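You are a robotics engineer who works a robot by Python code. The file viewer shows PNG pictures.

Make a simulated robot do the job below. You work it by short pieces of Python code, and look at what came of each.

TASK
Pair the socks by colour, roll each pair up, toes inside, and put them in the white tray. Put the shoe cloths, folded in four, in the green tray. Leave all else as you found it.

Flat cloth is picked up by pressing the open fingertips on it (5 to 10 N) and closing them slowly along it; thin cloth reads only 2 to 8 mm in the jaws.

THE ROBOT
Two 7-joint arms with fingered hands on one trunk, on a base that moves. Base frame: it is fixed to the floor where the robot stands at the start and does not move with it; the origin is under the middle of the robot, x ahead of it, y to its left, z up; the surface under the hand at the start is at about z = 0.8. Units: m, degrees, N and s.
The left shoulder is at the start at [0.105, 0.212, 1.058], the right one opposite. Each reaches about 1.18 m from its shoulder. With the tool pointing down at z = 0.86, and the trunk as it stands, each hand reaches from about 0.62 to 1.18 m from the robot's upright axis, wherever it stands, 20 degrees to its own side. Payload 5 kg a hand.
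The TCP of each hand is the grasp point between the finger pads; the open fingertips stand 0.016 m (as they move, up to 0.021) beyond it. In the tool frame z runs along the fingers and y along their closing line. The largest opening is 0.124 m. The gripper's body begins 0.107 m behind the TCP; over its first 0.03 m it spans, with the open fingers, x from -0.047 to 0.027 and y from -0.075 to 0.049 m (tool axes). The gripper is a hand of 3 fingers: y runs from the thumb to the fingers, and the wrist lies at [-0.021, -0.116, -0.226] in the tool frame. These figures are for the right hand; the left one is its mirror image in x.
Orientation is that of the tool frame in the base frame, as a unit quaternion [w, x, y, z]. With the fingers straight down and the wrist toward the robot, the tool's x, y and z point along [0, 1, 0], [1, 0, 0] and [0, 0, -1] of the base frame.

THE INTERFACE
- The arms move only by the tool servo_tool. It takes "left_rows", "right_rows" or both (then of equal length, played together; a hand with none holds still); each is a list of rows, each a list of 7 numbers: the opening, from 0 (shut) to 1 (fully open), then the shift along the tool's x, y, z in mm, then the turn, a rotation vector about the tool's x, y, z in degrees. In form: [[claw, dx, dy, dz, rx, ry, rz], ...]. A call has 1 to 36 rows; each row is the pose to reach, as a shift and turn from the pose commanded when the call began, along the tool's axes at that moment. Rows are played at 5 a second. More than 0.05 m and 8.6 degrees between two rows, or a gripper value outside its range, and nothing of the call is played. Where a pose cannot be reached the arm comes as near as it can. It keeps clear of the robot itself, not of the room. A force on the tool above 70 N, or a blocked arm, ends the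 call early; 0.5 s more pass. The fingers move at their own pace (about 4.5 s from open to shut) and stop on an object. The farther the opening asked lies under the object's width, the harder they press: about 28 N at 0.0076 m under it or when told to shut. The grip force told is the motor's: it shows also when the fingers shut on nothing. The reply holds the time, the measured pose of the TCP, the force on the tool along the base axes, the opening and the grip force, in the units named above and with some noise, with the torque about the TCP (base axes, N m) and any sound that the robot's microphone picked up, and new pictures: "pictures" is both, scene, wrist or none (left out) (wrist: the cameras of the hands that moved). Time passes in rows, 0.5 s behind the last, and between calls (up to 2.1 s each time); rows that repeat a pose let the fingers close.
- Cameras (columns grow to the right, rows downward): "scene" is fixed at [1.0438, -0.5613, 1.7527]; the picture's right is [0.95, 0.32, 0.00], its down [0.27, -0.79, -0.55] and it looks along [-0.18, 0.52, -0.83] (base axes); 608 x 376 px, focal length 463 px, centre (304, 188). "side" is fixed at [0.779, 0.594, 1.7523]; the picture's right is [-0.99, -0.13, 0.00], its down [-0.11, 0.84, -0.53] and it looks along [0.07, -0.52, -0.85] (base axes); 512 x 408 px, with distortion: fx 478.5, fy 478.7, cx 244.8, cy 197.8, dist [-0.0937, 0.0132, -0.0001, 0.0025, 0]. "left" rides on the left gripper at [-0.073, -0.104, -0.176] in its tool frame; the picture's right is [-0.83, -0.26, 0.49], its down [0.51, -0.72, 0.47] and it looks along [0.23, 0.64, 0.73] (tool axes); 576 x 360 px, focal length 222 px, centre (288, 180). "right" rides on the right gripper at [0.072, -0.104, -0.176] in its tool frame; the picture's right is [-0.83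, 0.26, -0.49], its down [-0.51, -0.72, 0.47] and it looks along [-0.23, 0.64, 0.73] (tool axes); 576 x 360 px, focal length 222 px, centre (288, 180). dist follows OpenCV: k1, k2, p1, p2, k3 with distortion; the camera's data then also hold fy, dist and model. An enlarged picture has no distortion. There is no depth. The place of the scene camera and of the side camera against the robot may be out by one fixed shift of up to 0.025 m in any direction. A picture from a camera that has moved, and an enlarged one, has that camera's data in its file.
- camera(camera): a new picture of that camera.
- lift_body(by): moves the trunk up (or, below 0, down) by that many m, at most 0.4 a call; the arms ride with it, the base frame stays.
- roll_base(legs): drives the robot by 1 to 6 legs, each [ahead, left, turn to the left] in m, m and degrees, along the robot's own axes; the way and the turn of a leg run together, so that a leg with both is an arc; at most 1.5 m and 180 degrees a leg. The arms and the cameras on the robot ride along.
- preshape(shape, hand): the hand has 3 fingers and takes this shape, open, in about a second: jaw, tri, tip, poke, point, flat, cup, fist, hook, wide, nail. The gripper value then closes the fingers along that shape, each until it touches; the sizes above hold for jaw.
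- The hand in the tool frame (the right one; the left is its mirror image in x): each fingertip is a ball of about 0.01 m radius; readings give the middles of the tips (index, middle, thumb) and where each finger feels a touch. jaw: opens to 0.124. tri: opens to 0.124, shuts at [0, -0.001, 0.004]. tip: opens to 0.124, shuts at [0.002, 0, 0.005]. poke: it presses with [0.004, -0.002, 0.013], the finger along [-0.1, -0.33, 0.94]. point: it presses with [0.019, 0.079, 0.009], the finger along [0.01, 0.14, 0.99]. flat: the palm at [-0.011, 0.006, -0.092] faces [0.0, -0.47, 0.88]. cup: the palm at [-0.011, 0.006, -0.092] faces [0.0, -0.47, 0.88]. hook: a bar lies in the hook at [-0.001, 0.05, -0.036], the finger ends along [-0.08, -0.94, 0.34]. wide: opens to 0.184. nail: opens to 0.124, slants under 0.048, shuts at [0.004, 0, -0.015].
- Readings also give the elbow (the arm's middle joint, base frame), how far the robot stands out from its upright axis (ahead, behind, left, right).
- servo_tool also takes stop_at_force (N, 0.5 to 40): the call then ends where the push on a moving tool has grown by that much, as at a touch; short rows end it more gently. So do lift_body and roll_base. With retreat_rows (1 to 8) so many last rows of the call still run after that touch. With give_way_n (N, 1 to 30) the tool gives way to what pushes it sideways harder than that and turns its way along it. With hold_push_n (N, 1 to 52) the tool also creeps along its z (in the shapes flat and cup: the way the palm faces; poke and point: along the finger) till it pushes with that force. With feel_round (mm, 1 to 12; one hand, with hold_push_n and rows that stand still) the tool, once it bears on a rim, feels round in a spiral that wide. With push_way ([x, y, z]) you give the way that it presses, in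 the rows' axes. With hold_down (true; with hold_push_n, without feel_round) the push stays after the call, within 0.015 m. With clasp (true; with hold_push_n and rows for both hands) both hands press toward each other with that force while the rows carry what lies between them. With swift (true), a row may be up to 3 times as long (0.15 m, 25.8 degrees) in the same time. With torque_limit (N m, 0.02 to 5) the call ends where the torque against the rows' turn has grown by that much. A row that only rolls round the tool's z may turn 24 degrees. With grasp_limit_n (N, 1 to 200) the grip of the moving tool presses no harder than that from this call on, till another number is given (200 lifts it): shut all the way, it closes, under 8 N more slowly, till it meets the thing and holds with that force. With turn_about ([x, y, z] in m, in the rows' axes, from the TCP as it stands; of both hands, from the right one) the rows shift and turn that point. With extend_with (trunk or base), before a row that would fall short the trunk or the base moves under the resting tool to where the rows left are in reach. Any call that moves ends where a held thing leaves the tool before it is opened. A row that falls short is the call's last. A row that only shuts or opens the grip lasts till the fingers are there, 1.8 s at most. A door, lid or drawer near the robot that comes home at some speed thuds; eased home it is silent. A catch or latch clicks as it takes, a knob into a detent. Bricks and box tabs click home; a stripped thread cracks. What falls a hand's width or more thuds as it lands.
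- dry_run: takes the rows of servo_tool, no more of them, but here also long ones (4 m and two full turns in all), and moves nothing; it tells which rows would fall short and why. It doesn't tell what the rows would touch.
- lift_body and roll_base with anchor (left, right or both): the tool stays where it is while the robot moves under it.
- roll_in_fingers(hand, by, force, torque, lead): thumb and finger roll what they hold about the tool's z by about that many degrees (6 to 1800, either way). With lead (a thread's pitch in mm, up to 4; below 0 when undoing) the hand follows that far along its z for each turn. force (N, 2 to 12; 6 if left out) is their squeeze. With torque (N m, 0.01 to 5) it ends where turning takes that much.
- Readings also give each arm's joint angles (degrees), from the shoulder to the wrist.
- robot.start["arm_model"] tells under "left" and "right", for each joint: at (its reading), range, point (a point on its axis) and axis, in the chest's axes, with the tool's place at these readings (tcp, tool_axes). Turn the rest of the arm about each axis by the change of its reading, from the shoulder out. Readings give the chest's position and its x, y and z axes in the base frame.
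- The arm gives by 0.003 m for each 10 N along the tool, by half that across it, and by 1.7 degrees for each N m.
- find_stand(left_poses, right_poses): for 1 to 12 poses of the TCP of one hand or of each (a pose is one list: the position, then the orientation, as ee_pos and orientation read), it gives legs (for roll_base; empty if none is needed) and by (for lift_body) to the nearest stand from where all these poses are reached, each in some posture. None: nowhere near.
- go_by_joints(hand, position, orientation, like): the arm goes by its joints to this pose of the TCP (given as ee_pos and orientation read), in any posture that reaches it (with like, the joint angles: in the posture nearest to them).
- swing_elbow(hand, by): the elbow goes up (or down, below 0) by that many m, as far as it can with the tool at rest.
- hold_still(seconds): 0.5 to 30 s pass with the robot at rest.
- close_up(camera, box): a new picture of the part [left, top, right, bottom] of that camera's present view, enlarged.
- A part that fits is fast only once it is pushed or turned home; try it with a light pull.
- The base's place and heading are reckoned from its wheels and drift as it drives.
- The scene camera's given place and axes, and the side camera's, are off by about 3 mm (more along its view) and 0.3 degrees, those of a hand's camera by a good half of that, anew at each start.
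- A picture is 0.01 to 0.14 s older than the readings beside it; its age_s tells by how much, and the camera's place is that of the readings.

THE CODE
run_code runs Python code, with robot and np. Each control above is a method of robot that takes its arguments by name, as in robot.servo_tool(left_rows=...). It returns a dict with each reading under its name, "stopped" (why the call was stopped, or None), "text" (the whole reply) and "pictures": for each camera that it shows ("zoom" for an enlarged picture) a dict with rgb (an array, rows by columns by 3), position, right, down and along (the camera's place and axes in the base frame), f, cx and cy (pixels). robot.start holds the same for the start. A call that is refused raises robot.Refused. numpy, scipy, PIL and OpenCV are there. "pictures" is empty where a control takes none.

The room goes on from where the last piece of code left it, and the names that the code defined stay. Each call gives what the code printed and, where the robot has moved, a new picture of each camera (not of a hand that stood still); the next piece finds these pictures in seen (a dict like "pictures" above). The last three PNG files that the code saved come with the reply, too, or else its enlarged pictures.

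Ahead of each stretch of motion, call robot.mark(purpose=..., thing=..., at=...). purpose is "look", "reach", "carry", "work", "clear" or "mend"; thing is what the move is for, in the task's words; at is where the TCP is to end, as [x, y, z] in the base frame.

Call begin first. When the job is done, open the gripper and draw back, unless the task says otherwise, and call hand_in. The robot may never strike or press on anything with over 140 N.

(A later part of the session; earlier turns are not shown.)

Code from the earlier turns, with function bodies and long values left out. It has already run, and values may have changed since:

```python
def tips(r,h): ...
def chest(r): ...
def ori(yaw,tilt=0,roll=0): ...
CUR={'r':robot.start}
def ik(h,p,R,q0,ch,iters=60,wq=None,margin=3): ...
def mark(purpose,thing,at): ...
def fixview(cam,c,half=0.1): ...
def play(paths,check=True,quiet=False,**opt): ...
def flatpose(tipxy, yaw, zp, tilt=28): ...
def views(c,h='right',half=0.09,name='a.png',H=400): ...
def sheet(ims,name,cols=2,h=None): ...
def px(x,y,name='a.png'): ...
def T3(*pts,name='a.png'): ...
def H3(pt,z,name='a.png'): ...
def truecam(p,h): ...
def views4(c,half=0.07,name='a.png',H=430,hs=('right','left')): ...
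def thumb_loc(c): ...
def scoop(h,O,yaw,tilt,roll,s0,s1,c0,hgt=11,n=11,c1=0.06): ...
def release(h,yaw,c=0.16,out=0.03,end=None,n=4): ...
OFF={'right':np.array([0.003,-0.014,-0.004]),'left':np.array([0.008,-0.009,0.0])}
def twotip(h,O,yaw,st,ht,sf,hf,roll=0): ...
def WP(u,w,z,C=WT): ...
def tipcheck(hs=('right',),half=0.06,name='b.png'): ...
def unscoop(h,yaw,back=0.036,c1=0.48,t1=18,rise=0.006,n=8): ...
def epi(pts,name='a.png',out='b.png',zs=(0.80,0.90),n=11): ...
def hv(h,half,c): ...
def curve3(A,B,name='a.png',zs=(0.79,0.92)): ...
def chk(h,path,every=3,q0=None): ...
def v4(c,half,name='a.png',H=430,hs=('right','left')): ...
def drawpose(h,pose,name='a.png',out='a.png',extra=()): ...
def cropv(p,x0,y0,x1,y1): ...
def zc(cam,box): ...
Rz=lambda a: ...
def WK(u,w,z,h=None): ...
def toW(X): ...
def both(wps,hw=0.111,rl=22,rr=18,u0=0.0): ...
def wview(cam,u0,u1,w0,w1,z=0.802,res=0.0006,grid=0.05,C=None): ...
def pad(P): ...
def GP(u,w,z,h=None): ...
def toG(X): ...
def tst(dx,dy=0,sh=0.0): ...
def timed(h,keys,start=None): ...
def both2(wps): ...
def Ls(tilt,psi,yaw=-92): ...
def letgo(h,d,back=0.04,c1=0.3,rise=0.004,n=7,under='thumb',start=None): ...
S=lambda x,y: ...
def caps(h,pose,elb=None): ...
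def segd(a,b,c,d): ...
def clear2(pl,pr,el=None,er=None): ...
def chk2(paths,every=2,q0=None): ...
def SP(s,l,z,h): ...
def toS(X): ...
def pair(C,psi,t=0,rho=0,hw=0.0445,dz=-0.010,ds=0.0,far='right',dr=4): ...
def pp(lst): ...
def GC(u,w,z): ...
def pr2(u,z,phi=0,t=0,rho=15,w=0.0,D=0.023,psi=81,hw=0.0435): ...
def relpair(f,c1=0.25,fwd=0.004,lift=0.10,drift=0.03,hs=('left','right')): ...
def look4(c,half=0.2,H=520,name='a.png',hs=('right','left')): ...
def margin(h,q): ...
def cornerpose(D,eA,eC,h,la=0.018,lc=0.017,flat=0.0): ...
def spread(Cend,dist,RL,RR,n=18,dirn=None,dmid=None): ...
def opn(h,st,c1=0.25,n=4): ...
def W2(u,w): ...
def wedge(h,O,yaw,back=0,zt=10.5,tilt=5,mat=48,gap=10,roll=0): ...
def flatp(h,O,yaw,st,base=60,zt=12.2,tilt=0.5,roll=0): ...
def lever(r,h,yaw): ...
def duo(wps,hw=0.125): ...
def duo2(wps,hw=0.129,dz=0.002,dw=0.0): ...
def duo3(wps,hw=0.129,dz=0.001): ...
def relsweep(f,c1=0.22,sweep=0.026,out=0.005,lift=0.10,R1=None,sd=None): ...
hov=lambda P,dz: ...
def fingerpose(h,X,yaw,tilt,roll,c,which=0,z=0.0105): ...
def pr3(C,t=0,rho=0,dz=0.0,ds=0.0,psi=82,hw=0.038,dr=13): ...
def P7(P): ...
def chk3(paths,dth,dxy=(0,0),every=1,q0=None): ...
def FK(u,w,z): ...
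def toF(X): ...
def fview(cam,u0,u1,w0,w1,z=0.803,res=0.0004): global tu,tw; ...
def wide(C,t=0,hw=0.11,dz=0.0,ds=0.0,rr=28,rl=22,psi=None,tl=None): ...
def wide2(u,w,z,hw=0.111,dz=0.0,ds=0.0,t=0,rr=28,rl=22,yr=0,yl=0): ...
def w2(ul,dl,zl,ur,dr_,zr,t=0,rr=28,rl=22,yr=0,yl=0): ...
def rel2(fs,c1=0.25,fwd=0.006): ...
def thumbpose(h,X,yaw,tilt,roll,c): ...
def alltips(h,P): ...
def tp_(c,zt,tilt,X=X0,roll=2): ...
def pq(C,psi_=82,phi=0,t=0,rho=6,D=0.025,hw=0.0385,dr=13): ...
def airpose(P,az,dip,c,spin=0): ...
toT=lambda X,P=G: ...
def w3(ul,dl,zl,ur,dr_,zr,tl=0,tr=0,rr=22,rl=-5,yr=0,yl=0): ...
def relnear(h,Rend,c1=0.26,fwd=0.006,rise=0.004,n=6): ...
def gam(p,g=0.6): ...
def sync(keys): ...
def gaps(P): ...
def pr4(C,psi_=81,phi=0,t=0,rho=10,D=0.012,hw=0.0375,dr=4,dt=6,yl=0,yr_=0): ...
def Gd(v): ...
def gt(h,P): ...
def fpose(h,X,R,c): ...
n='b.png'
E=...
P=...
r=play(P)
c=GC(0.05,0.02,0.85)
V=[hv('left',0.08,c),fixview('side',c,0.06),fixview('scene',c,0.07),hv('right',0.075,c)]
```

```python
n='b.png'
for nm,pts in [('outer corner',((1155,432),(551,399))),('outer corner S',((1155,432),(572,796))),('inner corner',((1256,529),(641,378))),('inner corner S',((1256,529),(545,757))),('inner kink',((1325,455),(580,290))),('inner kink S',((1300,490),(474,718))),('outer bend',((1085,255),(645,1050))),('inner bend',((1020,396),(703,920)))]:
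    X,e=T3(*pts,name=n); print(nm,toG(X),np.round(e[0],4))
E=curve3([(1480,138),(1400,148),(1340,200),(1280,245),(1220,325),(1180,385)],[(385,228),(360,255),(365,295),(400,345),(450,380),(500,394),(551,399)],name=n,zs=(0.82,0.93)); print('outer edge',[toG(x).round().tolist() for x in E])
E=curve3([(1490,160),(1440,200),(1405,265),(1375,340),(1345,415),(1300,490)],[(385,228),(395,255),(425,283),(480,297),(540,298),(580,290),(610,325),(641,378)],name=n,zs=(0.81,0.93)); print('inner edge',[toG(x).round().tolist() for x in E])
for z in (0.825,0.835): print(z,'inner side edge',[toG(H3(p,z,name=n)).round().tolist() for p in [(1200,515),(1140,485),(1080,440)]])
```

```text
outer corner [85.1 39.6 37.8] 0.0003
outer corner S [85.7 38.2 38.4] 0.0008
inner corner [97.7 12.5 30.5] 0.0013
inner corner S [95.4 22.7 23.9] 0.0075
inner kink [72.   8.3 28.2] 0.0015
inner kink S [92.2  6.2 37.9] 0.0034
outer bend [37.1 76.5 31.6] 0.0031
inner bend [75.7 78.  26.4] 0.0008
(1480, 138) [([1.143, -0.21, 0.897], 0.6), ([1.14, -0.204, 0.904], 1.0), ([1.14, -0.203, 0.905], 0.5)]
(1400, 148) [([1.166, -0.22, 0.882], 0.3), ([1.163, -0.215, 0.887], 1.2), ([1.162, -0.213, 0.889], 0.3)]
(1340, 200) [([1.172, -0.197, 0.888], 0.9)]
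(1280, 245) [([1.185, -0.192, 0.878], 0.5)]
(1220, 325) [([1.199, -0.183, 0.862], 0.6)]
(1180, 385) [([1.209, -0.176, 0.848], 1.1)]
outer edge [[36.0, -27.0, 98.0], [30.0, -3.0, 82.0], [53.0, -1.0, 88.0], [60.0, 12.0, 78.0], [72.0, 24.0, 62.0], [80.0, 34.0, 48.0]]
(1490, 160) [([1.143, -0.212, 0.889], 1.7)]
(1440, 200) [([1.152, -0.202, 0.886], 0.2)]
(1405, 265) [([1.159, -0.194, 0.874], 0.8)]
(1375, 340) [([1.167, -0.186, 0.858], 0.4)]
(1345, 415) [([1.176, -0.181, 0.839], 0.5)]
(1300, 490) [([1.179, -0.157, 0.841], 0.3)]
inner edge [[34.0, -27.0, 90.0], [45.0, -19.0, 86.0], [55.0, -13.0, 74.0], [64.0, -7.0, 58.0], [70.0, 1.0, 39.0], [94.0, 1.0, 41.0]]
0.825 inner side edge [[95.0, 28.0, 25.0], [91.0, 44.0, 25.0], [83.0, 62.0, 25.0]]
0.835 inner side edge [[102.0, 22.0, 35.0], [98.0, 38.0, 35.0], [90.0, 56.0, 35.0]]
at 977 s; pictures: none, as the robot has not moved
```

```python
import itertools
def mpose(h,X,R,c): return (np.array(X)+OFF[h]-R@np.array([-0.016*(1 if h=='right' else -1),0.0105+0.062*c,0.005]),R,c)
r=CUR['r']; ch=chest(r); Q0={h:np.array(r[h+'_joint angles']) for h in ('left','right')}
def armc(h,P):
    q_,ep,ea,L=ik(h,P[0],P[1],Q0[h],ch); return q_,ep,ea,L[3]
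def lowest(h,P):
    out=[]
    for a,b,rr in caps(h,P):
        for s in np.linspace(0,1,6):
            g=toG(a+(b-a)*s)/1000
            # distance to the rim lines
            d=min(np.hypot(abs(g[1])-0.111,g[2]-0.06) if abs(g[0])<0.23 else 1,np.hypot(abs(g[0])-0.214,g[2]-0.06) if abs(g[1])<0.125 else 1)
            out.append(min(d-rr,g[2]-rr))
    return round(min(out)*1000)
PL=GC(0.024,-0.047,0.882)+OFF['left']; Ls={}
for lt,lr in itertools.product((-10,0,10,20),(35,45,55)):
    P=(PL,ori(-100,lt,lr),0); q_,ep,ea,el=armc('left',P); Ls[(lt,lr)]=(P,el,lowest('left',P))
Rs={}
for yw,t,ro,c in itertools.product((81,95,110),(-35,-45,-55),(-10,0,10),(0.5,0.7)):
    Ps=[mpose('right',GC(0.082,-0.022,0.852),ori(yw,t,ro),c),mpose('right',GC(0.050,-0.012,0.852),ori(yw,t,ro),c)]
    A=[armc('right',P) for P in Ps]
    if max(a[1] for a in A)<0.001 and min(a[0][3] for a in A)>14: Rs[(yw,t,ro,c)]=(Ps,A)
print(len(Rs),{k:v[2] for k,v in Ls.items()})
res=[]
for kl,(P,el,lo) in Ls.items():
    for kr,(Ps,A) in Rs.items():
        cl=min(clear2(P,p,el,a[3]) for p,a in zip(Ps,A)); res.append((cl,kl,kr,int(A[0][0][3]),lo))
res.sort(key=lambda x:-x[0][0])
for lt in (-10,0,10,20):
    for x in [x for x in res if x[1][0]==lt][:6]: print(x)
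```

```text
39 {(-10, 35): 37, (-10, 45): 28, (-10, 55): 19, (0, 35): 42, (0, 45): 35, (0, 55): 26, (10, 35): 42, (10, 45): 34, (10, 55): 26, (20, 35): 36, (20, 45): 29, (20, 55): 21}
((np.float64(0.006), 4, 0), (-10, 55), (81, -45, 0, 0.7), 33, 19)
((np.float64(0.006), 0, 2), (-10, 55), (95, -45, 0, 0.7), 38, 19)
((np.float64(0.004), 0, 2), (-10, 55), (95, -35, 0, 0.7), 42, 19)
((np.float64(0.003), 0, 2), (-10, 45), (95, -35, 0, 0.7), 42, 28)
((np.float64(0.001), 1, 3), (-10, 55), (95, -45, -10, 0.7), 54, 19)
((np.float64(0.001), 4, 0), (-10, 55), (95, -45, 0, 0.5), 37, 19)
((np.float64(0.005), 0, 2), (0, 55), (95, -55, 0, 0.7), 33, 26)
((np.float64(0.004), 0, 2), (0, 45), (95, -45, 0, 0.7), 38, 35)
((np.float64(0.004), 0, 2), (0, 55), (95, -45, 0, 0.7), 38, 26)
((np.float64(0.004), 1, 3), (0, 55), (95, -55, -10, 0.7), 50, 26)
((np.float64(0.002), 9, 8), (0, 55), (81, -55, -10, 0.7), 41, 26)
((np.float64(0.002), 0, 2), (0, 55), (95, -35, 0, 0.7), 42, 26)
((np.float64(0.007), 0, 2), (10, 55), (81, -55, -10, 0.7), 41, 26)
((np.float64(0.004), 1, 3), (10, 55), (95, -55, -10, 0.5), 49, 26)
((np.float64(0.004), 0, 2), (10, 55), (95, -55, 0, 0.5), 31, 26)
((np.float64(0.004), 0, 2), (10, 55), (95, -55, 0, 0.7), 33, 26)
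((np.float64(0.003), 9, 9), (10, 45), (95, -55, 0, 0.7), 33, 34)
((np.float64(0.003), 0, 2), (10, 55), (95, -45, 0, 0.7), 38, 26)
((np.float64(0.005), 4, 0), (20, 55), (81, -55, -10, 0.7), 41, 21)
((np.float64(0.003), 0, 2), (20, 45), (95, -55, 0, 0.5), 31, 29)
((np.float64(0.003), 0, 2), (20, 45), (95, -55, 0, 0.7), 33, 29)
((np.float64(0.003), 0, 2), (20, 55), (95, -55, 0, 0.5), 31, 21)
((np.float64(0.003), 0, 2), (20, 55), (95, -55, 0, 0.7), 33, 21)
((np.float64(0.002), 0, 2), (20, 55), (95, -45, 0, 0.7), 38, 21)
at 977 s; pictures: none, as the robot has not moved
```

```python
def clears(pl,pr,el,er,n=4):
    A=caps('left',pl,el); B=caps('right',pr,er)
    return sorted((int(1000*(segd(a[0],a[1],b[0],b[1])-a[2]-b[2])),i,j) for i,a in enumerate(A) for j,b in enumerate(B))[:n]
PL=GC(0.018,-0.050,0.892)+OFF['left']; res=[]
for lt,lr in itertools.product((-10,0,10),(45,52)):
    P=(PL,ori(-100,lt,lr),0); el=armc('left',P)[3]
    for yw,t,ro,c in itertools.product((88,98,108),(-35,-45,-52),(-6,2),(0.5,0.65)):
        Ps=[mpose('right',GC(0.082,-0.022,0.852),ori(yw,t,ro),c),mpose('right',GC(0.050,-0.012,0.852),ori(yw,t,ro),c)]
        A=[armc('right',p) for p in Ps]
        if max(a[1] for a in A)>0.001 or min(a[0][3] for a in A)<14: continue
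        cl=sorted(sum([clears(P,p,el,a[3]) for p,a in zip(Ps,A)],[]))[:4]
        res.append((cl,(lt,lr),(yw,t,ro,c),int(A[0][0][3]),gt('right',Ps[1])))
res.sort(key=lambda x:-x[0][0][0])
for x in res[:22]: print(x)
```

```text
([(10, 4, 0), (15, 0, 2), (16, 1, 3), (19, 4, 0)], (10, 52), (98, -52, 2, 0.65), 32, [[44.0, -35.0, 52.0], [50.0, -12.0, 52.0], [-13.0, -10.0, 133.0]])
([(9, 1, 3), (9, 4, 0), (12, 4, 0), (13, 0, 2)], (10, 52), (108, -52, 2, 0.5), 39, [[40.0, -34.0, 52.0], [50.0, -12.0, 52.0], [-2.0, -4.0, 118.0]])
([(7, 4, 0), (8, 1, 3), (12, 9, 9), (13, 0, 2)], (0, 52), (108, -45, 2, 0.5), 39, [[40.0, -34.0, 53.0], [50.0, -12.0, 52.0], [-9.0, -0.0, 112.0]])
([(7, 1, 3), (8, 4, 0), (14, 1, 6), (15, 0, 2)], (10, 52), (98, -52, -6, 0.65), 47, [[41.0, -34.0, 50.0], [50.0, -12.0, 52.0], [-15.0, -9.0, 132.0]])
([(6, 1, 3), (6, 4, 0), (11, 0, 2), (15, 0, 3)], (-10, 52), (108, -35, 2, 0.5), 37, [[40.0, -34.0, 53.0], [50.0, -12.0, 52.0], [-17.0, 4.0, 101.0]])
([(5, 4, 0), (15, 0, 2), (15, 1, 3), (19, 9, 9)], (0, 52), (98, -45, 2, 0.65), 35, [[44.0, -35.0, 53.0], [50.0, -12.0, 52.0], [-22.0, -7.0, 125.0]])
([(5, 1, 3), (12, 0, 2), (14, 4, 0), (15, 0, 3)], (0, 52), (108, -45, 2, 0.65), 39, [[40.0, -34.0, 53.0], [50.0, -12.0, 52.0], [-20.0, 6.0, 125.0]])
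([(5, 1, 3), (12, 0, 2), (16, 0, 3), (17, 4, 0)], (10, 52), (108, -52, 2, 0.65), 39, [[40.0, -34.0, 52.0], [50.0, -12.0, 52.0], [-12.0, 1.0, 133.0]])
([(4, 4, 0), (5, 1, 3), (13, 1, 6), (14, 7, 8)], (0, 52), (98, -45, -6, 0.65), 49, [[41.0, -34.0, 50.0], [50.0, -12.0, 52.0], [-24.0, -6.0, 123.0]])
([(4, 4, 0), (9, 1, 3), (14, 0, 2), (19, 4, 1)], (10, 45), (98, -45, 2, 0.65), 35, [[44.0, -35.0, 53.0], [50.0, -12.0, 52.0], [-22.0, -7.0, 125.0]])
([(4, 4, 0), (11, 4, 0), (16, 0, 2), (19, 9, 9)], (10, 52), (88, -52, 2, 0.65), 23, [[48.0, -36.0, 52.0], [50.0, -12.0, 52.0], [-13.0, -21.0, 133.0]])
([(4, 4, 0), (11, 1, 3), (14, 0, 2), (21, 1, 2)], (10, 52), (98, -45, 2, 0.65), 35, [[44.0, -35.0, 53.0], [50.0, -12.0, 52.0], [-22.0, -7.0, 125.0]])
([(3, 1, 3), (10, 0, 2), (12, 0, 3), (14, 4, 0)], (-10, 52), (108, -35, 2, 0.65), 37, [[40.0, -34.0, 53.0], [50.0, -12.0, 52.0], [-31.0, 11.0, 112.0]])
([(3, 4, 0), (5, 4, 0), (12, 0, 0), (15, 0, 2)], (10, 52), (98, -52, 2, 0.5), 31, [[44.0, -35.0, 52.0], [50.0, -12.0, 52.0], [-2.0, -13.0, 118.0]])
([(3, 1, 3), (6, 4, 0), (12, 0, 2), (14, 0, 3)], (10, 52), (108, -45, 2, 0.5), 39, [[40.0, -34.0, 53.0], [50.0, -12.0, 52.0], [-9.0, -0.0, 112.0]])
([(2, 1, 3), (5, 4, 0), (10, 1, 6), (11, 0, 2)], (10, 45), (108, -45, 2, 0.5), 39, [[40.0, -34.0, 53.0], [50.0, -12.0, 52.0], [-9.0, -0.0, 112.0]])
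([(2, 9, 9), (4, 1, 3), (7, 7, 9), (12, 0, 2)], (10, 45), (108, -52, 2, 0.65), 39, [[40.0, -34.0, 52.0], [50.0, -12.0, 52.0], [-12.0, 1.0, 133.0]])
([(2, 4, 0), (11, 4, 0), (16, 7, 8), (17, 0, 2)], (10, 52), (88, -52, -6, 0.65), 41, [[45.0, -36.0, 50.0], [50.0, -12.0, 52.0], [-14.0, -20.0, 132.0]])
([(2, 4, 0), (5, 4, 0), (9, 7, 8), (11, 0, 0)], (10, 52), (98, -52, -6, 0.5), 46, [[41.0, -34.0, 50.0], [50.0, -12.0, 52.0], [-4.0, -12.0, 117.0]])
([(1, 4, 0), (3, 9, 9), (8, 7, 9), (11, 1, 3)], (-10, 45), (98, -35, 2, 0.65), 37, [[44.0, -35.0, 53.0], [50.0, -12.0, 52.0], [-33.0, -4.0, 112.0]])
([(1, 9, 9), (2, 1, 3), (7, 7, 9), (10, 0, 2)], (-10, 45), (108, -35, 2, 0.65), 37, [[40.0, -34.0, 53.0], [50.0, -12.0, 52.0], [-31.0, 11.0, 112.0]])
([(1, 4, 0), (2, 1, 3), (11, 1, 6), (12, 0, 3)], (-10, 52), (98, -35, -6, 0.65), 51, [[42.0, -34.0, 50.0], [50.0, -12.0, 52.0], [-35.0, -3.0, 110.0]])
at 977 s; pictures: none, as the robot has not moved
```

```python
PL=GC(0.020,-0.052,0.895)+OFF['left']; res=[]
Rs={}
for yw,t,ro,c in itertools.product((92,102,112),(-35,-45,-52),(-6,2),(0.45,0.6)):
    Ps=[mpose('right',GC(0.084,-0.018,0.852),ori(yw,t,ro),c),mpose('right',GC(0.052,-0.008,0.852),ori(yw,t,ro),c)]
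    A=[armc('right',p) for p in Ps]
    if max(a[1] for a in A)>0.001 or min(a[0][3] for a in A)<14: continue
    Rs[(yw,t,ro,c)]=(Ps,A)
for lt,lr in itertools.product((-20,-10,0),(62,70)):
    P=(PL,ori(-100,lt,lr),0); q_,ep,ea,el=armc('left',P); print(lt,lr,q_.round(),round(ep,4),lowest('left',P),el.round(2))
    for kr,(Ps,A) in Rs.items():
        cl=sorted(sum([clears(P,p,el,a[3]) for p,a in zip(Ps,A)],[]))[:4]
        res.append((cl,(lt,lr),kr,int(A[0][0][3]),gt('right',Ps[1])))
res.sort(key=lambda x:-x[0][0][0])
for x in res[:20]: print(x)
```

```text
-20 62 [106.  29. -87.  93.  44. -37. -50.] 0.0 18 [0.72 0.27 1.09]
-20 70 [102.  30. -86.  95.  34. -33. -48.] 0.0001 11 [0.71 0.29 1.07]
-10 62 [102.  31. -83.  93.  46. -30. -49.] 0.0 24 [0.71 0.29 1.06]
-10 70 [ 97.  32. -81.  95.  34. -26. -46.] 0.0 17 [0.69 0.3  1.04]
0 62 [ 98.  32. -79.  93.  49. -23. -49.] 0.0001 31 [0.69 0.3  1.04]
0 70 [ 92.  32. -76.  94.  34. -19. -44.] 0.0 23 [0.68 0.3  1.01]
([(17, 1, 3), (18, 0, 0), (19, 0, 2), (20, 4, 0)], (-20, 70), (112, -45, 2, 0.45), 39, [[40.0, -29.0, 53.0], [52.0, -8.0, 52.0], [-2.0, 6.0, 107.0]])
([(17, 1, 3), (18, 0, 0), (18, 4, 0), (19, 0, 2)], (-10, 70), (112, -52, 2, 0.45), 40, [[40.0, -29.0, 52.0], [52.0, -8.0, 52.0], [4.0, 2.0, 114.0]])
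([(16, 4, 0), (19, 9, 9), (20, 1, 3), (21, 0, 0)], (-20, 70), (102, -52, -6, 0.6), 47, [[42.0, -30.0, 50.0], [52.0, -8.0, 52.0], [-9.0, -2.0, 127.0]])
([(15, 9, 9), (19, 1, 3), (20, 0, 2), (21, 2, 2)], (-20, 70), (112, -52, 2, 0.6), 40, [[40.0, -29.0, 52.0], [52.0, -8.0, 52.0], [-6.0, 8.0, 128.0]])
([(15, 4, 0), (21, 0, 2), (22, 0, 0), (22, 4, 0)], (-10, 70), (102, -52, 2, 0.6), 32, [[44.0, -31.0, 52.0], [52.0, -8.0, 52.0], [-7.0, -2.0, 128.0]])
([(14, 1, 3), (18, 0, 2), (20, 0, 3), (21, 2, 2)], (-20, 70), (112, -45, 2, 0.6), 38, [[40.0, -29.0, 53.0], [52.0, -8.0, 52.0], [-13.0, 12.0, 121.0]])
([(14, 4, 0), (16, 1, 3), (21, 0, 2), (21, 4, 0)], (-10, 70), (102, -52, -6, 0.6), 47, [[42.0, -30.0, 50.0], [52.0, -8.0, 52.0], [-9.0, -2.0, 127.0]])
([(14, 1, 3), (19, 0, 2), (23, 0, 3), (23, 2, 2)], (-10, 70), (112, -52, 2, 0.6), 40, [[40.0, -29.0, 52.0], [52.0, -8.0, 52.0], [-6.0, 8.0, 128.0]])
([(13, 4, 0), (21, 0, 0), (21, 0, 2), (23, 2, 2)], (-20, 70), (102, -45, 2, 0.6), 34, [[44.0, -31.0, 53.0], [52.0, -8.0, 52.0], [-16.0, 1.0, 121.0]])
([(13, 1, 3), (17, 0, 2), (17, 4, 0), (18, 9, 9)], (-10, 62), (112, -45, 2, 0.45), 39, [[40.0, -29.0, 53.0], [52.0, -8.0, 52.0], [-2.0, 6.0, 107.0]])
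([(13, 1, 3), (17, 0, 2), (19, 0, 0), (19, 4, 0)], (-10, 70), (112, -45, 2, 0.45), 39, [[40.0, -29.0, 53.0], [52.0, -8.0, 52.0], [-2.0, 6.0, 107.0]])
([(13, 4, 0), (20, 0, 2), (21, 4, 0), (22, 1, 3)], (0, 62), (102, -52, 2, 0.6), 32, [[44.0, -31.0, 52.0], [52.0, -8.0, 52.0], [-7.0, -2.0, 128.0]])
([(13, 1, 3), (16, 4, 0), (17, 4, 0), (18, 0, 2)], (0, 62), (112, -52, 2, 0.45), 40, [[40.0, -29.0, 52.0], [52.0, -8.0, 52.0], [4.0, 2.0, 114.0]])
([(13, 4, 0), (20, 0, 2), (21, 4, 0), (22, 1, 3)], (0, 70), (102, -52, 2, 0.6), 32, [[44.0, -31.0, 52.0], [52.0, -8.0, 52.0], [-7.0, -2.0, 128.0]])
([(13, 1, 3), (17, 4, 0), (18, 0, 0), (18, 0, 2)], (0, 70), (112, -52, 2, 0.45), 40, [[40.0, -29.0, 52.0], [52.0, -8.0, 52.0], [4.0, 2.0, 114.0]])
([(12, 1, 3), (14, 0, 2), (17, 0, 3), (18, 4, 0)], (-20, 62), (112, -35, 2, 0.45), 35, [[40.0, -29.0, 53.0], [52.0, -8.0, 52.0], [-9.0, 10.0, 97.0]])
([(12, 4, 0), (14, 1, 3), (21, 0, 0), (21, 0, 2)], (-20, 70), (102, -45, -6, 0.6), 48, [[42.0, -30.0, 50.0], [52.0, -8.0, 52.0], [-17.0, 1.0, 119.0]])
([(12, 1, 3), (15, 0, 2), (16, 0, 3), (20, 2, 2)], (-20, 70), (112, -35, 2, 0.45), 35, [[40.0, -29.0, 53.0], [52.0, -8.0, 52.0], [-9.0, 10.0, 97.0]])
([(12, 1, 3), (12, 4, 0), (19, 1, 6), (20, 0, 2)], (0, 62), (102, -52, -6, 0.6), 47, [[42.0, -30.0, 50.0], [52.0, -8.0, 52.0], [-9.0, -2.0, 127.0]])
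([(12, 1, 3), (12, 4, 0), (20, 0, 2), (21, 4, 0)], (0, 70), (102, -52, -6, 0.6), 47, [[42.0, -30.0, 50.0], [52.0, -8.0, 52.0], [-9.0, -2.0, 127.0]])
at 977 s; pictures: none, as the robot has not moved
```

```python
LP=(GC(0.020,-0.052,0.895)+OFF['left'],ori(-100,-16,68),0)
RR=ori(108,-48,1)
RH=mpose('right',GC(0.108,-0.012,0.885),RR,0.5)
P={'left':timed('left',[(6,)+LP,(15,)+LP]),
   'right':timed('right',[(5,GC(-0.04,0.035,0.965)+OFF['right'],ori(88,-10,-8),0.35),(11,GC(0.065,0.005,0.955)+OFF['right'],ori(102,-37,-2),0.46),(15,)+RH])}
chk2(P,every=1); print(gt('right',RH),lowest('right',RH))
```

```text
0 (np.float64(0.088), 5, 2) {'left': (0, 0, 81), 'right': (0, 0, 46)}
1 (np.float64(0.086), 5, 2) {'left': (0, 0, 85), 'right': (0, 0, 45)}
2 (np.float64(0.079), 4, 2) {'left': (0, 0, 88), 'right': (0, 0, 44)}
3 (np.float64(0.069), 4, 2) {'left': (0, 0, 91), 'right': (0, 0, 43)}
4 (np.float64(0.06), 4, 2) {'left': (0, 0, 93), 'right': (0, 0, 42)}
5 (np.float64(0.053), 4, 2) {'left': (0, 0, 94), 'right': (0, 0, 40)}
6 (np.float64(0.049), 4, 2) {'left': (0, 0, 94), 'right': (0, 0, 38)}
7 (np.float64(0.049), 0, 2) {'left': (0, 0, 94), 'right': (0, 0, 36)}
8 (np.float64(0.048), 0, 2) {'left': (0, 0, 94), 'right': (0, 0, 33)}
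9 (np.float64(0.049), 0, 2) {'left': (0, 0, 94), 'right': (0, 0, 30)}
10 (np.float64(0.05), 0, 2) {'left': (0, 0, 94), 'right': (0, 0, 27)}
11 (np.float64(0.048), 0, 2) {'left': (0, 0, 94), 'right': (0, 0, 28)}
12 (np.float64(0.045), 0, 2) {'left': (0, 0, 94), 'right': (0, 0, 30)}
13 (np.float64(0.04), 9, 9) {'left': (0, 0, 94), 'right': (0, 0, 31)}
14 (np.float64(0.03), 9, 9) {'left': (0, 0, 94), 'right': (0, 0, 32)}
{'left': array([101.,  30., -84.,  95.,  36., -31., -48.]), 'right': array([119.,  -3., -98.,  32.,  86., -89., -73.])}
[[97.0, -34.0, 85.0], [108.0, -12.0, 85.0], [52.0, -2.0, 148.0]] 54
at 977 s; pictures: none, as the robot has not moved
```

```python
mark('mend','red shoe cloth',RH[0])
r=play(P); print([toG(a-OFF['left']) for a in tips(r,'left')],[toG(a-OFF['right']) for a in tips(r,'right')],r['left_fingertips'])
c=GC(0.055,0.01,0.86)
V=[hv('left',0.08,c),fixview('side',c,0.06),fixview('scene',c,0.07),hv('right',0.08,c)]
sheet([gam(v,0.7) for v in V],'b.png',h=580)
```

```text
t 980.2 stopped: None
  left [1.111, -0.2092, 0.8978] w 0.0 gf 28.3 F [0.4, -1.4, -1.6] q [100.2, 30.4, -83.0, 95.0, 36.5, -32.3, -48.7] elb [0.7049, 0.2881, 1.055]
  right [1.1596, -0.1658, 0.9164] w 0.0605 gf 0.1 F [0.2, 0.4, -0.4] q [119.0, -2.8, -96.6, 31.6, 84.8, -89.4, -73.1] elb [0.77, -0.2889, 1.184]
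   left joints allow a turn about the tool's z of: [30.0, -100.0] | right joints allow a turn about the tool's z of: [90.0, 0.0]
[array([ 17.6, -49.4,  83.4]), array([ 14.6, -42.5, 108.6]), array([ 30.7, -49.3,  97.7])] [array([ 96.3, -33.7,  86.6]), array([107.5, -10.9,  85.9]), array([ 52.3,  -0.9, 147.9])] [[-0.0083, 0.0054, 0.007], [0.0175, 0.0011, 0.0039], [0.001, -0.0112, 0.003]]
at 980 s; pictures: scene, right, left, side, b.png
```

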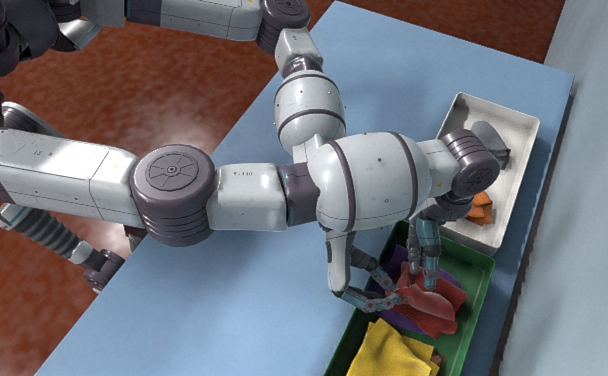

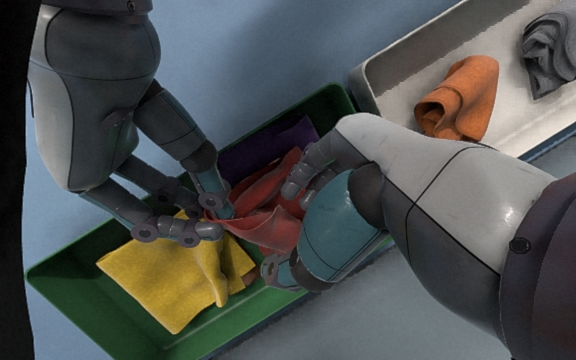

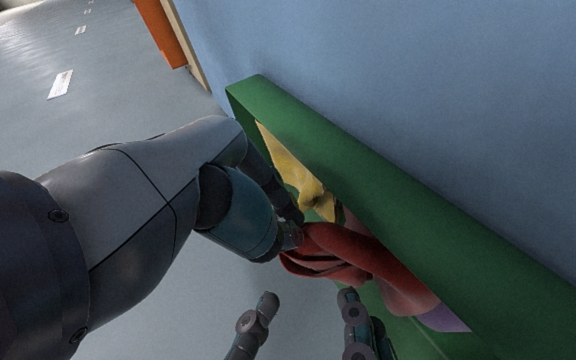

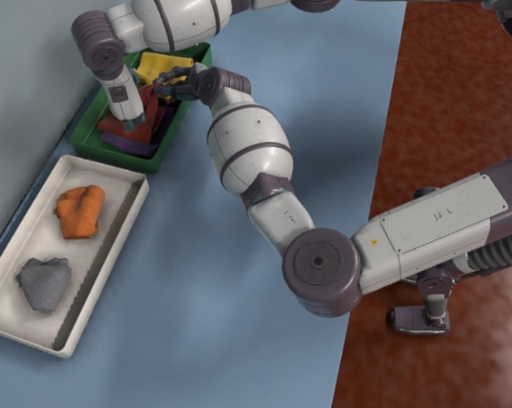

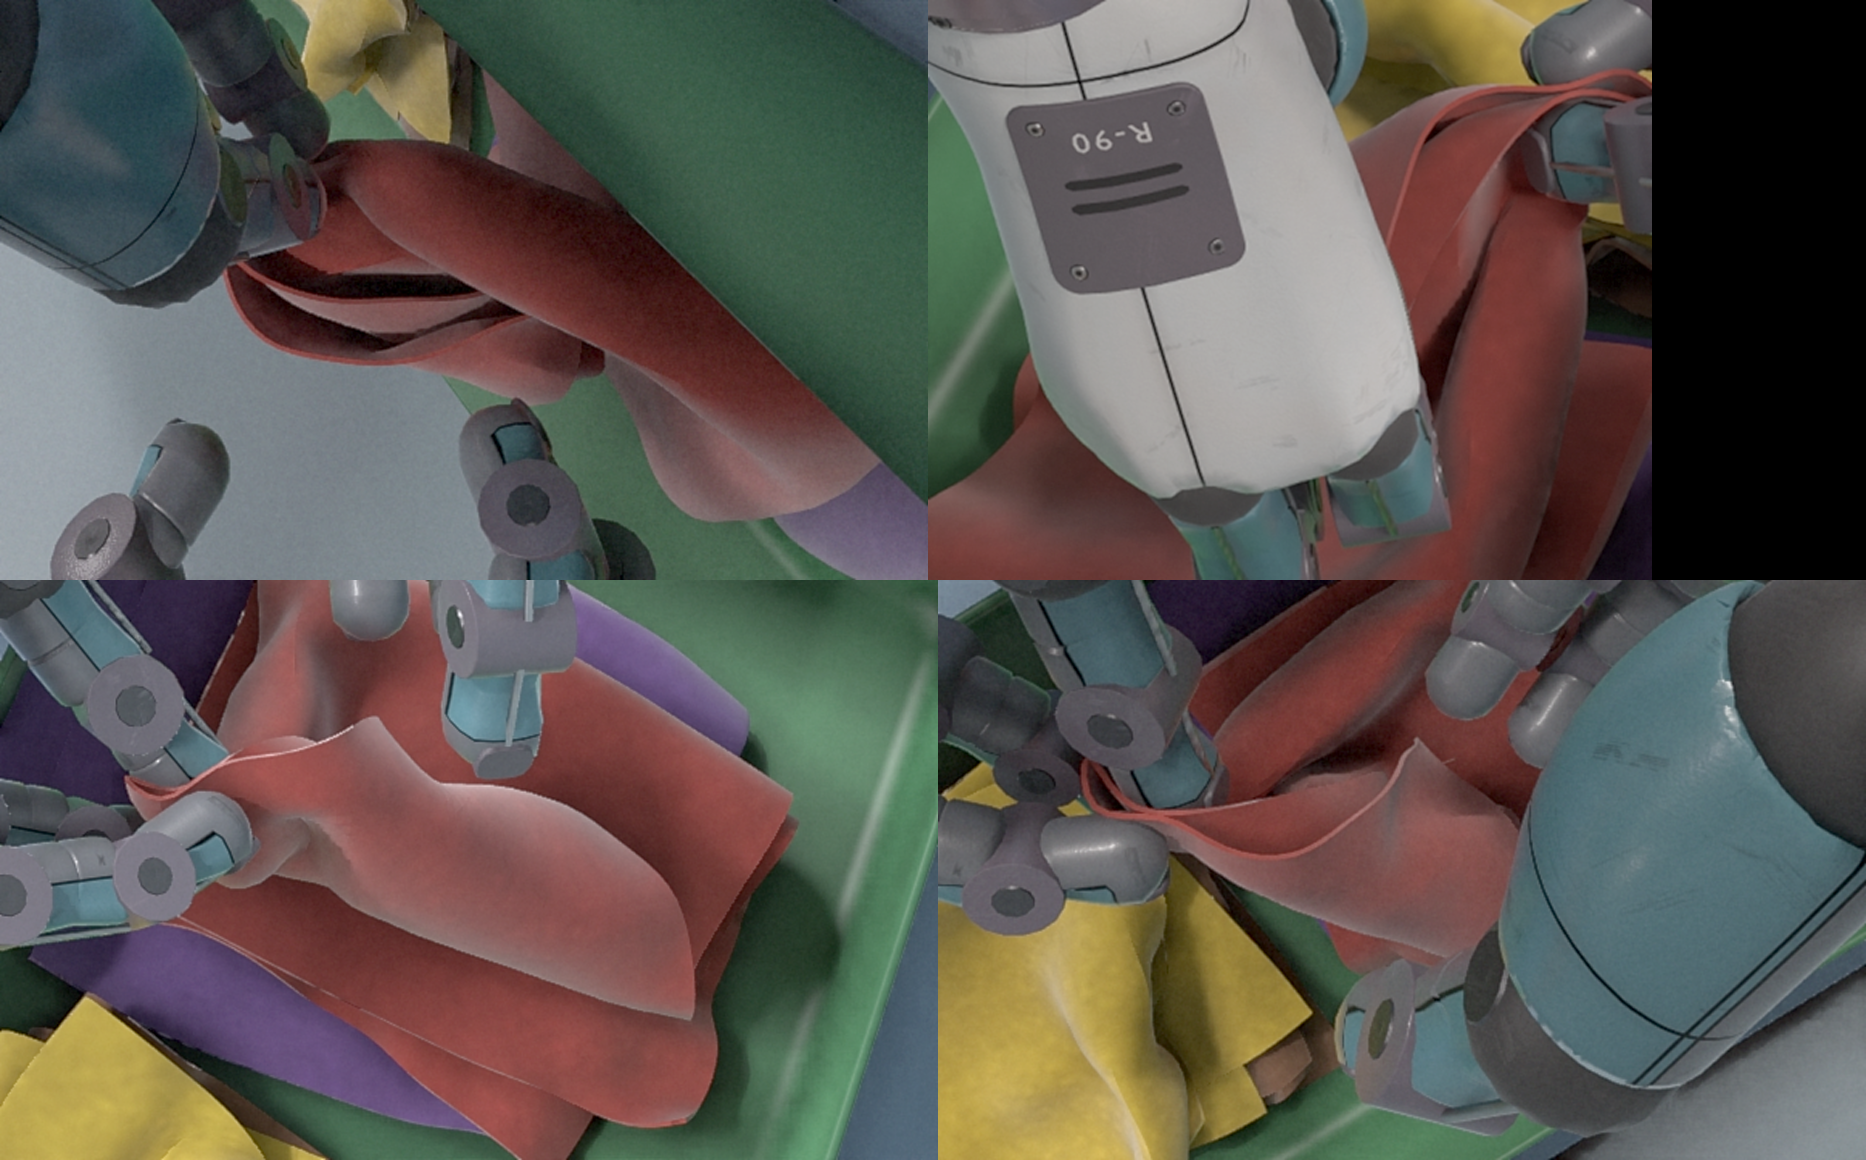

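```python
n='b.png'
X,e=T3((1418,739),(378,717),name=n); print('outer corner',toG(X),e)
X,e=T3((1418,739),(520,316),name=n); print('outer corner L',toG(X),e)
X,e=T3((1453,759),(425,770),name=n); print('inner corner?',toG(X),e)
E=curve3([(1200,835),(1250,853),(1290,855),(1340,828),(1385,790)],[(228,272),(235,305),(265,338),(320,358),(400,362),(450,345),(490,325),(520,316)],name=n,zs=(0.82,0.94)); print('outer edge',[toG(x).round().tolist() for x in E])
E=curve3([(1175,812),(1230,806),(1270,796),(1320,776),(1385,772)],[(235,265),(270,282),(320,297),(400,299),(450,296),(490,292)],name=n,zs=(0.81,0.94)); print('inner edge',[toG(x).round().tolist() for x in E])
E=curve3([(1500,200),(1478,270),(1455,350),(1440,430)],[(345,185),(380,225),(440,268),(520,312),(600,345),(700,400),(800,440)],name=n,zs=(0.81,0.94)); print('ridge',[toG(x).round().tolist() for x in E])
c=GC(0.07,0.0,0.85)
V=[hv('left',0.12,c),fixview('side',c,0.09),fixview('scene',c,0.10),hv('right',0.05,GC(0.06,-0.02,0.86))]
sheet([gam(v,0.7) for v in V],'a.png',h=560)
```

```text
outer corner [ 78.8 -22.7  67. ] [0.0004 0.0004]
outer corner L [ 76.8 -20.7  61.3] [0.0017 0.0017]
inner corner? [81.5 -5.9 46.1] [0.0014 0.0014]
(1200, 835) [([1.124, -0.209, 0.915], 9.4)]
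(1250, 853) [([1.134, -0.203, 0.917], 0.9)]
(1290, 855) [([1.14, -0.198, 0.915], 0.2)]
(1340, 828) [([1.146, -0.189, 0.907], 0.6)]
(1385, 790) [([1.151, -0.179, 0.892], 1.2)]
outer edge [[34.0, -46.0, 115.0], [41.0, -37.0, 117.0], [47.0, -31.0, 115.0], [58.0, -28.0, 107.0], [68.0, -24.0, 92.0]]
(1175, 812) [([1.117, -0.209, 0.914], 27.7)]
(1230, 806) [([1.125, -0.202, 0.909], 0.9)]
(1270, 796) [([1.131, -0.196, 0.903], 0.9)]
(1320, 776) [([1.139, -0.189, 0.889], 0.5)]
(1385, 772) [([1.157, -0.182, 0.862], 1.4)]
inner edge [[33.0, -52.0, 114.0], [41.0, -46.0, 110.0], [48.0, -41.0, 103.0], [57.0, -35.0, 89.0], [66.0, -18.0, 62.0]]
(1500, 200) [([1.138, -0.215, 0.877], 0.5)]
(1478, 270) [([1.139, -0.196, 0.875], 1.1)]
(1455, 350) [([1.14, -0.178, 0.869], 1.6)]
(1440, 430) [([1.141, -0.163, 0.862], 0.9)]
ridge [[31.0, -31.0, 78.0], [50.0, -33.0, 76.0], [67.0, -34.0, 70.0], [83.0, -36.0, 62.0]]
at 980 s; pictures: a.png
```

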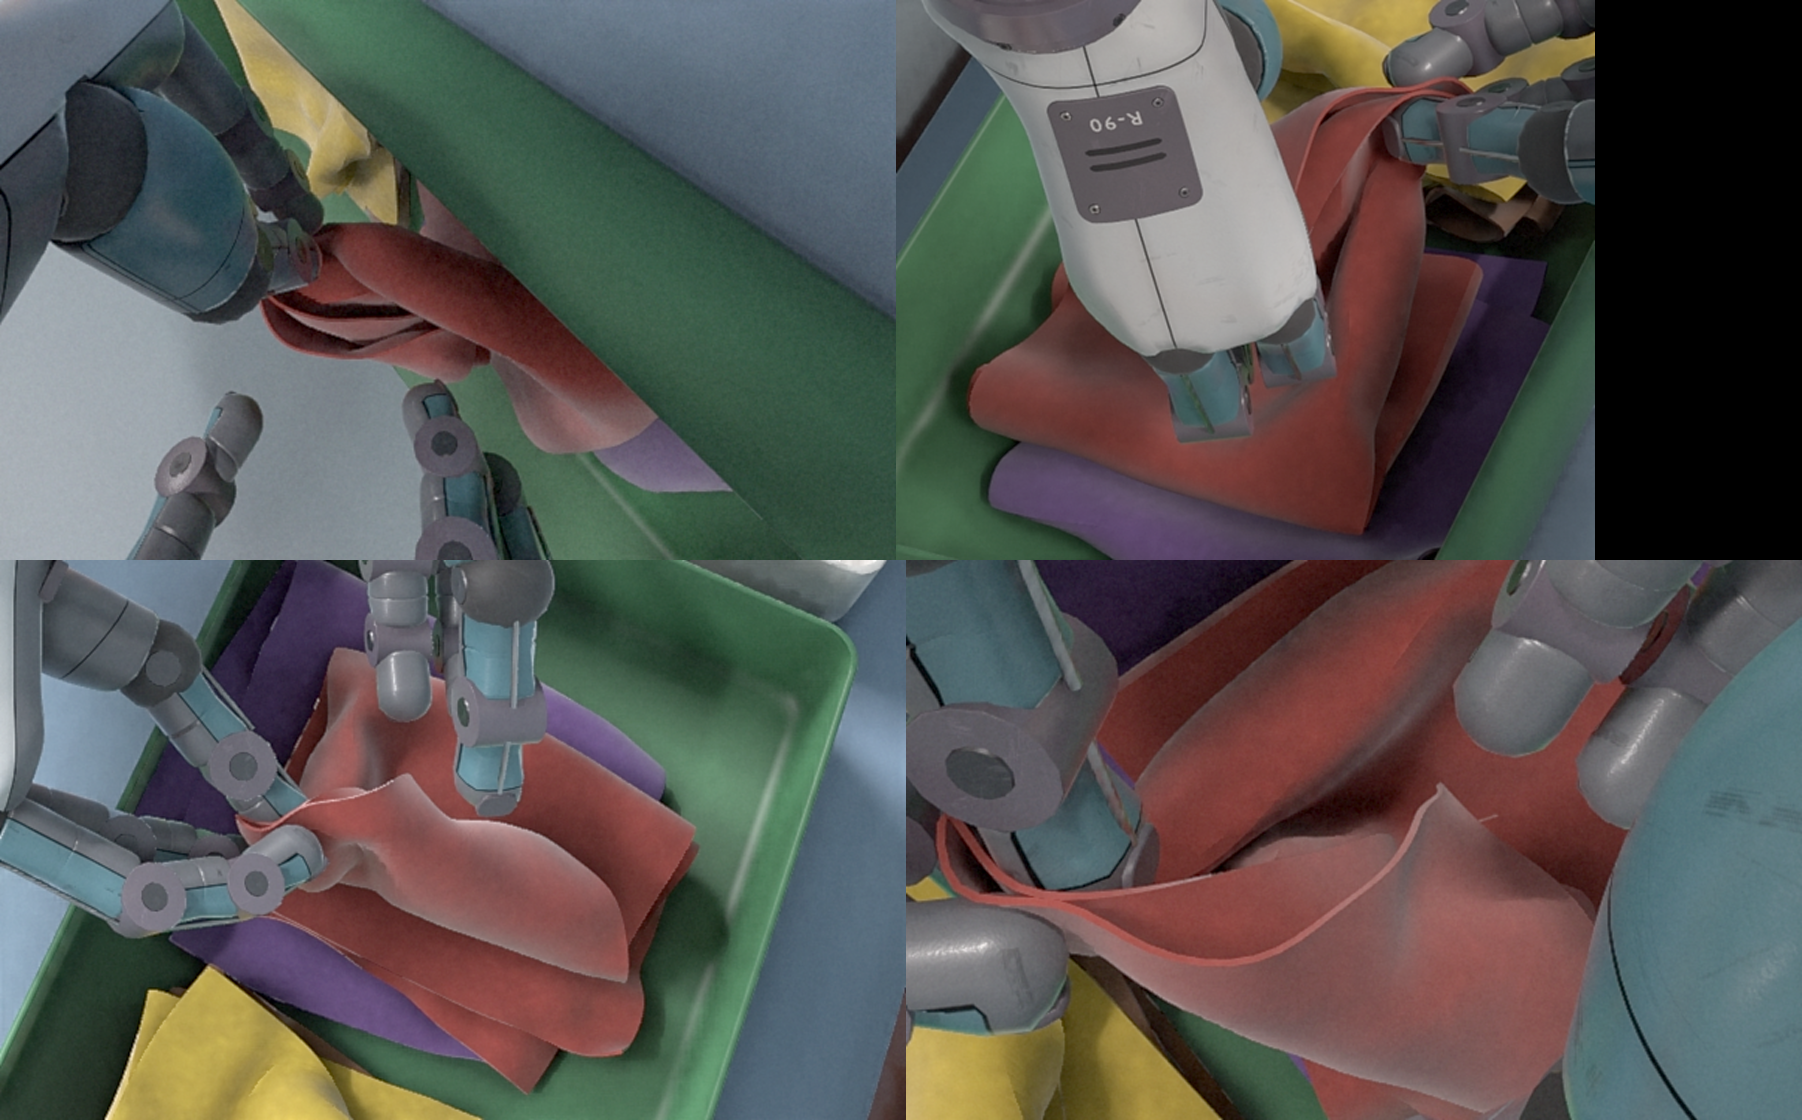

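```python
LP=(GC(0.030,-0.049,0.906)+OFF['left'],ori(-100,-14,60),0)
RR=ori(106,-50,1)
RE=mpose('right',GC(0.112,-0.003,0.846),RR,0.5)
P={'left':timed('left',[(5,)+LP,(6,)+LP]),'right':timed('right',[(3,)+mpose('right',GC(0.116,-0.005,0.866),RR,0.5),(6,)+RE])}
chk2(P,every=1); print(gt('right',RE),lowest('right',RE))
for X in [GC(0.08,0.004,0.842),GC(0.06,0.012,0.856)]:
    p=mpose('right',X,RR,0.5); a=armc('right',p); print(gt('right',p),clears(LP,p,armc('left',LP)[3],a[3]),a[0].round(),round(a[1],4))
```

```text
0 (np.float64(0.017), 9, 9) {'left': (0, 0, 94), 'right': (0, 0, 29)}
1 (np.float64(-0.002), 9, 9) {'left': (0, 0, 94), 'right': (0, 0, 25)}
2 (np.float64(-0.021), 9, 9) {'left': (0, 0, 93), 'right': (0, 0, 21)}
3 (np.float64(-0.034), 9, 9) {'left': (0, 0, 93), 'right': (0, 0, 19)}
4 (np.float64(-0.045), 9, 9) {'left': (0, 0, 93), 'right': (0, 0, 19)}
5 (np.float64(-0.048), 9, 9) {'left': (0, 0, 93), 'right': (0, 0, 19)}
{'left': array([105.,  30., -85.,  93.,  50., -34., -51.]), 'right': array([116.,  -9., -98.,  19.,  83., -87., -76.])}
[[102.0, -25.0, 46.0], [112.0, -3.0, 46.0], [58.0, 4.0, 110.0]] 34
[[70.0, -18.0, 42.0], [80.0, 4.0, 42.0], [26.0, 12.0, 106.0]] [(-24, 9, 9), (-12, 7, 9), (8, 6, 9), (22, 0, 1)] [116.  -4. -99.  26.  84. -87. -74.] 0.0001
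[[50.0, -10.0, 56.0], [60.0, 12.0, 56.0], [6.0, 20.0, 120.0]] [(-2, 9, 9), (7, 7, 9), (24, 6, 9), (28, 4, 1)] [117.  -2. -99.  28.  84. -87. -75.] 0.0001
at 980 s; pictures: none, as the robot has not moved
```

```python
r=CUR['r']; ch=chest(r); Q0={h:np.array(r[h+'_joint angles']) for h in ('left','right')}
PL=GC(0.028,-0.050,0.905)+OFF['left']; res=[]; Rs={}
for yw,t,ro,c in itertools.product((96,106,116),(-34,-41,-48),(-6,1),(0.5,)):
    Ps=[mpose('right',X,ori(yw,t,ro),c) for X in (GC(0.108,-0.003,0.846),GC(0.08,0.004,0.842),GC(0.06,0.012,0.856))]
    A=[armc('right',p) for p in Ps]
    if max(a[1] for a in A)>0.001 or min(a[0][3] for a in A)<14: continue
    Rs[(yw,t,ro,c)]=(Ps,A)
for ly,lt,lr in itertools.product((-100,-112),(0,10,20),(56,66)):
    P=(PL,ori(ly,lt,lr),0); q_,ep,ea,el=armc('left',P); print(ly,lt,lr,q_.round(),round(ep,4),lowest('left',P),el.round(2))
    for kr,(Ps,A) in Rs.items():
        cl=sorted(sum([clears(P,p,el,a[3]) for p,a in zip(Ps,A)],[]))[:4]
        res.append((cl,(ly,lt,lr),kr,int(A[0][0][3])))
res.sort(key=lambda x:-x[0][0][0])
for x in res[:24]: print(x)
```

```text
-100 0 56 [104.  32. -85.  91.  61. -24. -51.] 0.0 46 [0.71 0.3  1.08]
-100 0 66 [ 97.  33. -79.  94.  43. -20. -45.] 0.0001 37 [0.69 0.31 1.04]
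-100 10 56 [104.  34. -87.  90.  69. -14. -52.] 0.0001 45 [0.7  0.31 1.08]
-100 10 66 [ 93.  34. -76.  93.  44. -13. -42.] 0.0 37 [0.67 0.32 1.02]
-100 20 56 [ 112.   34. -102.   89.   76.    4.  -45.] 0.0001 39 [0.71 0.32 1.13]
-100 20 66 [ 90.  34. -74.  91.  45.  -5. -39.] 0.0 32 [0.66 0.32 1.  ]
-112 0 56 [108.  33. -90.  86. 106. -22. -96.] 0.0 45 [0.71 0.31 1.11]
-112 0 66 [ 128.   28. -125.   89.   75.   12.  -53.] 0.0001 37 [0.73 0.28 1.24]
-112 10 56 [  99.   33.  -79.   84.  116.  -24. -106.] 0.0 48 [0.69 0.31 1.06]
-112 10 66 [ 124.   30. -122.   87.   68.   19.  -42.] 0.0 40 [0.73 0.29 1.21]
-112 20 56 [  89.   31.  -64.   82.  119.  -30. -111.] 0.0001 43 [0.67 0.29 0.99]
-112 20 66 [ 120.   31. -118.   85.   64.   25.  -34.] 0.0001 35 [0.72 0.3  1.18]
([(20, 4, 1), (24, 4, 0), (26, 1, 3), (26, 4, 1)], (-100, 10, 66), (106, -48, 1, 0.5), 22)
([(19, 4, 1), (25, 4, 0), (26, 0, 1), (26, 0, 2)], (-100, 0, 66), (106, -41, 1, 0.5), 22)
([(19, 9, 9), (22, 4, 1), (25, 0, 1), (25, 4, 0)], (-100, 0, 66), (106, -48, 1, 0.5), 22)
([(18, 4, 1), (20, 1, 3), (21, 4, 0), (24, 4, 1)], (-100, 20, 56), (106, -48, 1, 0.5), 22)
([(18, 4, 1), (23, 4, 0), (24, 1, 3), (24, 4, 1)], (-100, 20, 66), (106, -48, 1, 0.5), 22)
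([(18, 1, 3), (24, 0, 1), (25, 0, 0), (25, 4, 1)], (-112, 0, 66), (106, -48, 1, 0.5), 22)
([(17, 4, 1), (23, 0, 2), (23, 0, 3), (24, 1, 3)], (-100, 0, 66), (106, -34, 1, 0.5), 21)
([(17, 4, 1), (24, 1, 3), (25, 0, 2), (25, 4, 0)], (-100, 10, 66), (106, -41, 1, 0.5), 22)
([(16, 4, 1), (21, 1, 3), (22, 7, 9), (23, 0, 2)], (-100, 0, 56), (106, -34, 1, 0.5), 21)
([(16, 4, 1), (17, 1, 3), (20, 0, 1), (22, 1, 6)], (-100, 0, 66), (106, -48, -6, 0.5), 39)
([(16, 1, 3), (21, 0, 3), (24, 0, 2), (25, 4, 1)], (-100, 0, 66), (116, -48, 1, 0.5), 31)
([(16, 4, 1), (20, 1, 3), (23, 4, 0), (25, 0, 2)], (-100, 10, 56), (106, -41, 1, 0.5), 22)
([(16, 4, 1), (22, 0, 3), (23, 0, 2), (23, 1, 3)], (-100, 10, 66), (106, -34, 1, 0.5), 21)
([(15, 1, 3), (17, 0, 3), (20, 0, 2), (24, 1, 3)], (-100, 0, 66), (116, -41, 1, 0.5), 27)
([(15, 4, 1), (19, 1, 3), (22, 0, 3), (23, 0, 2)], (-100, 10, 56), (106, -34, 1, 0.5), 21)
([(15, 4, 1), (18, 1, 3), (22, 4, 0), (25, 0, 2)], (-100, 20, 56), (106, -41, 1, 0.5), 22)
([(15, 4, 1), (22, 0, 2), (22, 0, 3), (22, 1, 3)], (-100, 20, 66), (106, -34, 1, 0.5), 21)
([(15, 4, 1), (22, 1, 3), (24, 4, 0), (25, 0, 2)], (-100, 20, 66), (106, -41, 1, 0.5), 22)
([(15, 0, 0), (16, 4, 1), (19, 0, 1), (20, 4, 0)], (-112, 0, 66), (96, -41, 1, 0.5), 14)
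([(15, 0, 0), (16, 0, 1), (17, 4, 1), (18, 0, 0)], (-112, 0, 66), (96, -48, -6, 0.5), 33)
([(15, 1, 3), (22, 4, 1), (23, 0, 3), (24, 0, 1)], (-112, 0, 66), (106, -41, 1, 0.5), 22)
([(15, 1, 3), (23, 4, 1), (25, 0, 1), (25, 0, 3)], (-112, 10, 66), (106, -48, 1, 0.5), 22)
([(14, 4, 1), (15, 4, 0), (17, 0, 0), (17, 0, 1)], (-100, 0, 66), (96, -48, -6, 0.5), 33)
([(14, 7, 9), (14, 9, 9), (20, 4, 1), (21, 7, 9)], (-100, 10, 56), (106, -48, 1, 0.5), 22)
at 980 s; pictures: none, as the robot has not moved
```

```python
LP=(GC(0.028,-0.050,0.906)+OFF['left'],ori(-100,6,63),0)
RR=ori(106,-43,-1)
RE=mpose('right',GC(0.112,-0.003,0.847),RR,0.5)
P={'left':timed('left',[(5,)+LP,(8,)+LP]),'right':timed('right',[(4,)+mpose('right',GC(0.117,-0.007,0.876),ori(107,-44,0),0.5),(8,)+RE])}
chk2(P,every=1); print(gt('right',RE),lowest('right',RE))
mark('mend','red shoe cloth',RE[0])
r=play(P); print([toG(a-OFF['left']) for a in tips(r,'left')],[toG(a-OFF['right']) for a in tips(r,'right')],r['left_fingertips'])
c=GC(0.07,-0.005,0.86)
V=[hv('left',0.07,c),fixview('side',c,0.06),fixview('scene',c,0.07),hv('right',0.055,c)]
sheet([gam(v,0.65) for v in V],'b.png',h=580)
```

```text
0 (np.float64(0.035), 9, 9) {'left': (0, 0, 94), 'right': (0, 0, 31)}
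1 (np.float64(0.039), 9, 9) {'left': (0, 0, 94), 'right': (0, 0, 30)}
2 (np.float64(0.04), 0, 0) {'left': (0, 0, 93), 'right': (0, 0, 29)}
3 (np.float64(0.036), 4, 0) {'left': (0, 0, 93), 'right': (0, 0, 28)}
4 (np.float64(0.033), 4, 0) {'left': (0, 0, 92), 'right': (0, 0, 27)}
5 (np.float64(0.031), 0, 0) {'left': (0, 0, 92), 'right': (0, 0, 27)}
6 (np.float64(0.029), 0, 0) {'left': (0, 0, 92), 'right': (0, 0, 27)}
7 (np.float64(0.029), 0, 0) {'left': (0, 0, 92), 'right': (0, 0, 27)}
{'left': array([ 98.,  34., -80.,  93.,  50., -16., -45.]), 'right': array([116.,  -3., -95.,  28.,  86., -85., -76.])}
[[102.0, -25.0, 47.0], [112.0, -3.0, 47.0], [51.0, 8.0, 104.0]] 35
t 982.2 stopped: None
  left [1.1156, -0.2021, 0.9088] w 0.0 gf 27.9 F [0.2, -0.9, -1.4] q [97.9, 33.7, -80.7, 92.5, 49.2, -16.0, -44.7] elb [0.6869, 0.313, 1.0471]
  right [1.1681, -0.1667, 0.8758] w 0.0605 gf 0.0 F [0.4, 0.1, -0.1] q [115.8, -3.1, -94.0, 27.6, 85.1, -85.4, -76.0] elb [0.768, -0.286, 1.161]
   left joints allow a turn about the tool's z of: [30.0, -90.0] | right joints allow a turn about the tool's z of: [40.0, 0.0]
[array([ 21.1, -46.9,  95.9]), array([ 27.8, -37.8, 119.7]), array([ 38.7, -45.9, 104.1])] [array([ 99.5, -25.5,  47.7]), array([110.5,  -2.6,  47.6]), array([ 50.4,   7.8, 104.8])] [[-0.0083, 0.0054, 0.007], [0.0175, 0.0011, 0.0039], [0.001, -0.0112, 0.003]]
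at 982 s; pictures: scene, right, left, side, b.png
```

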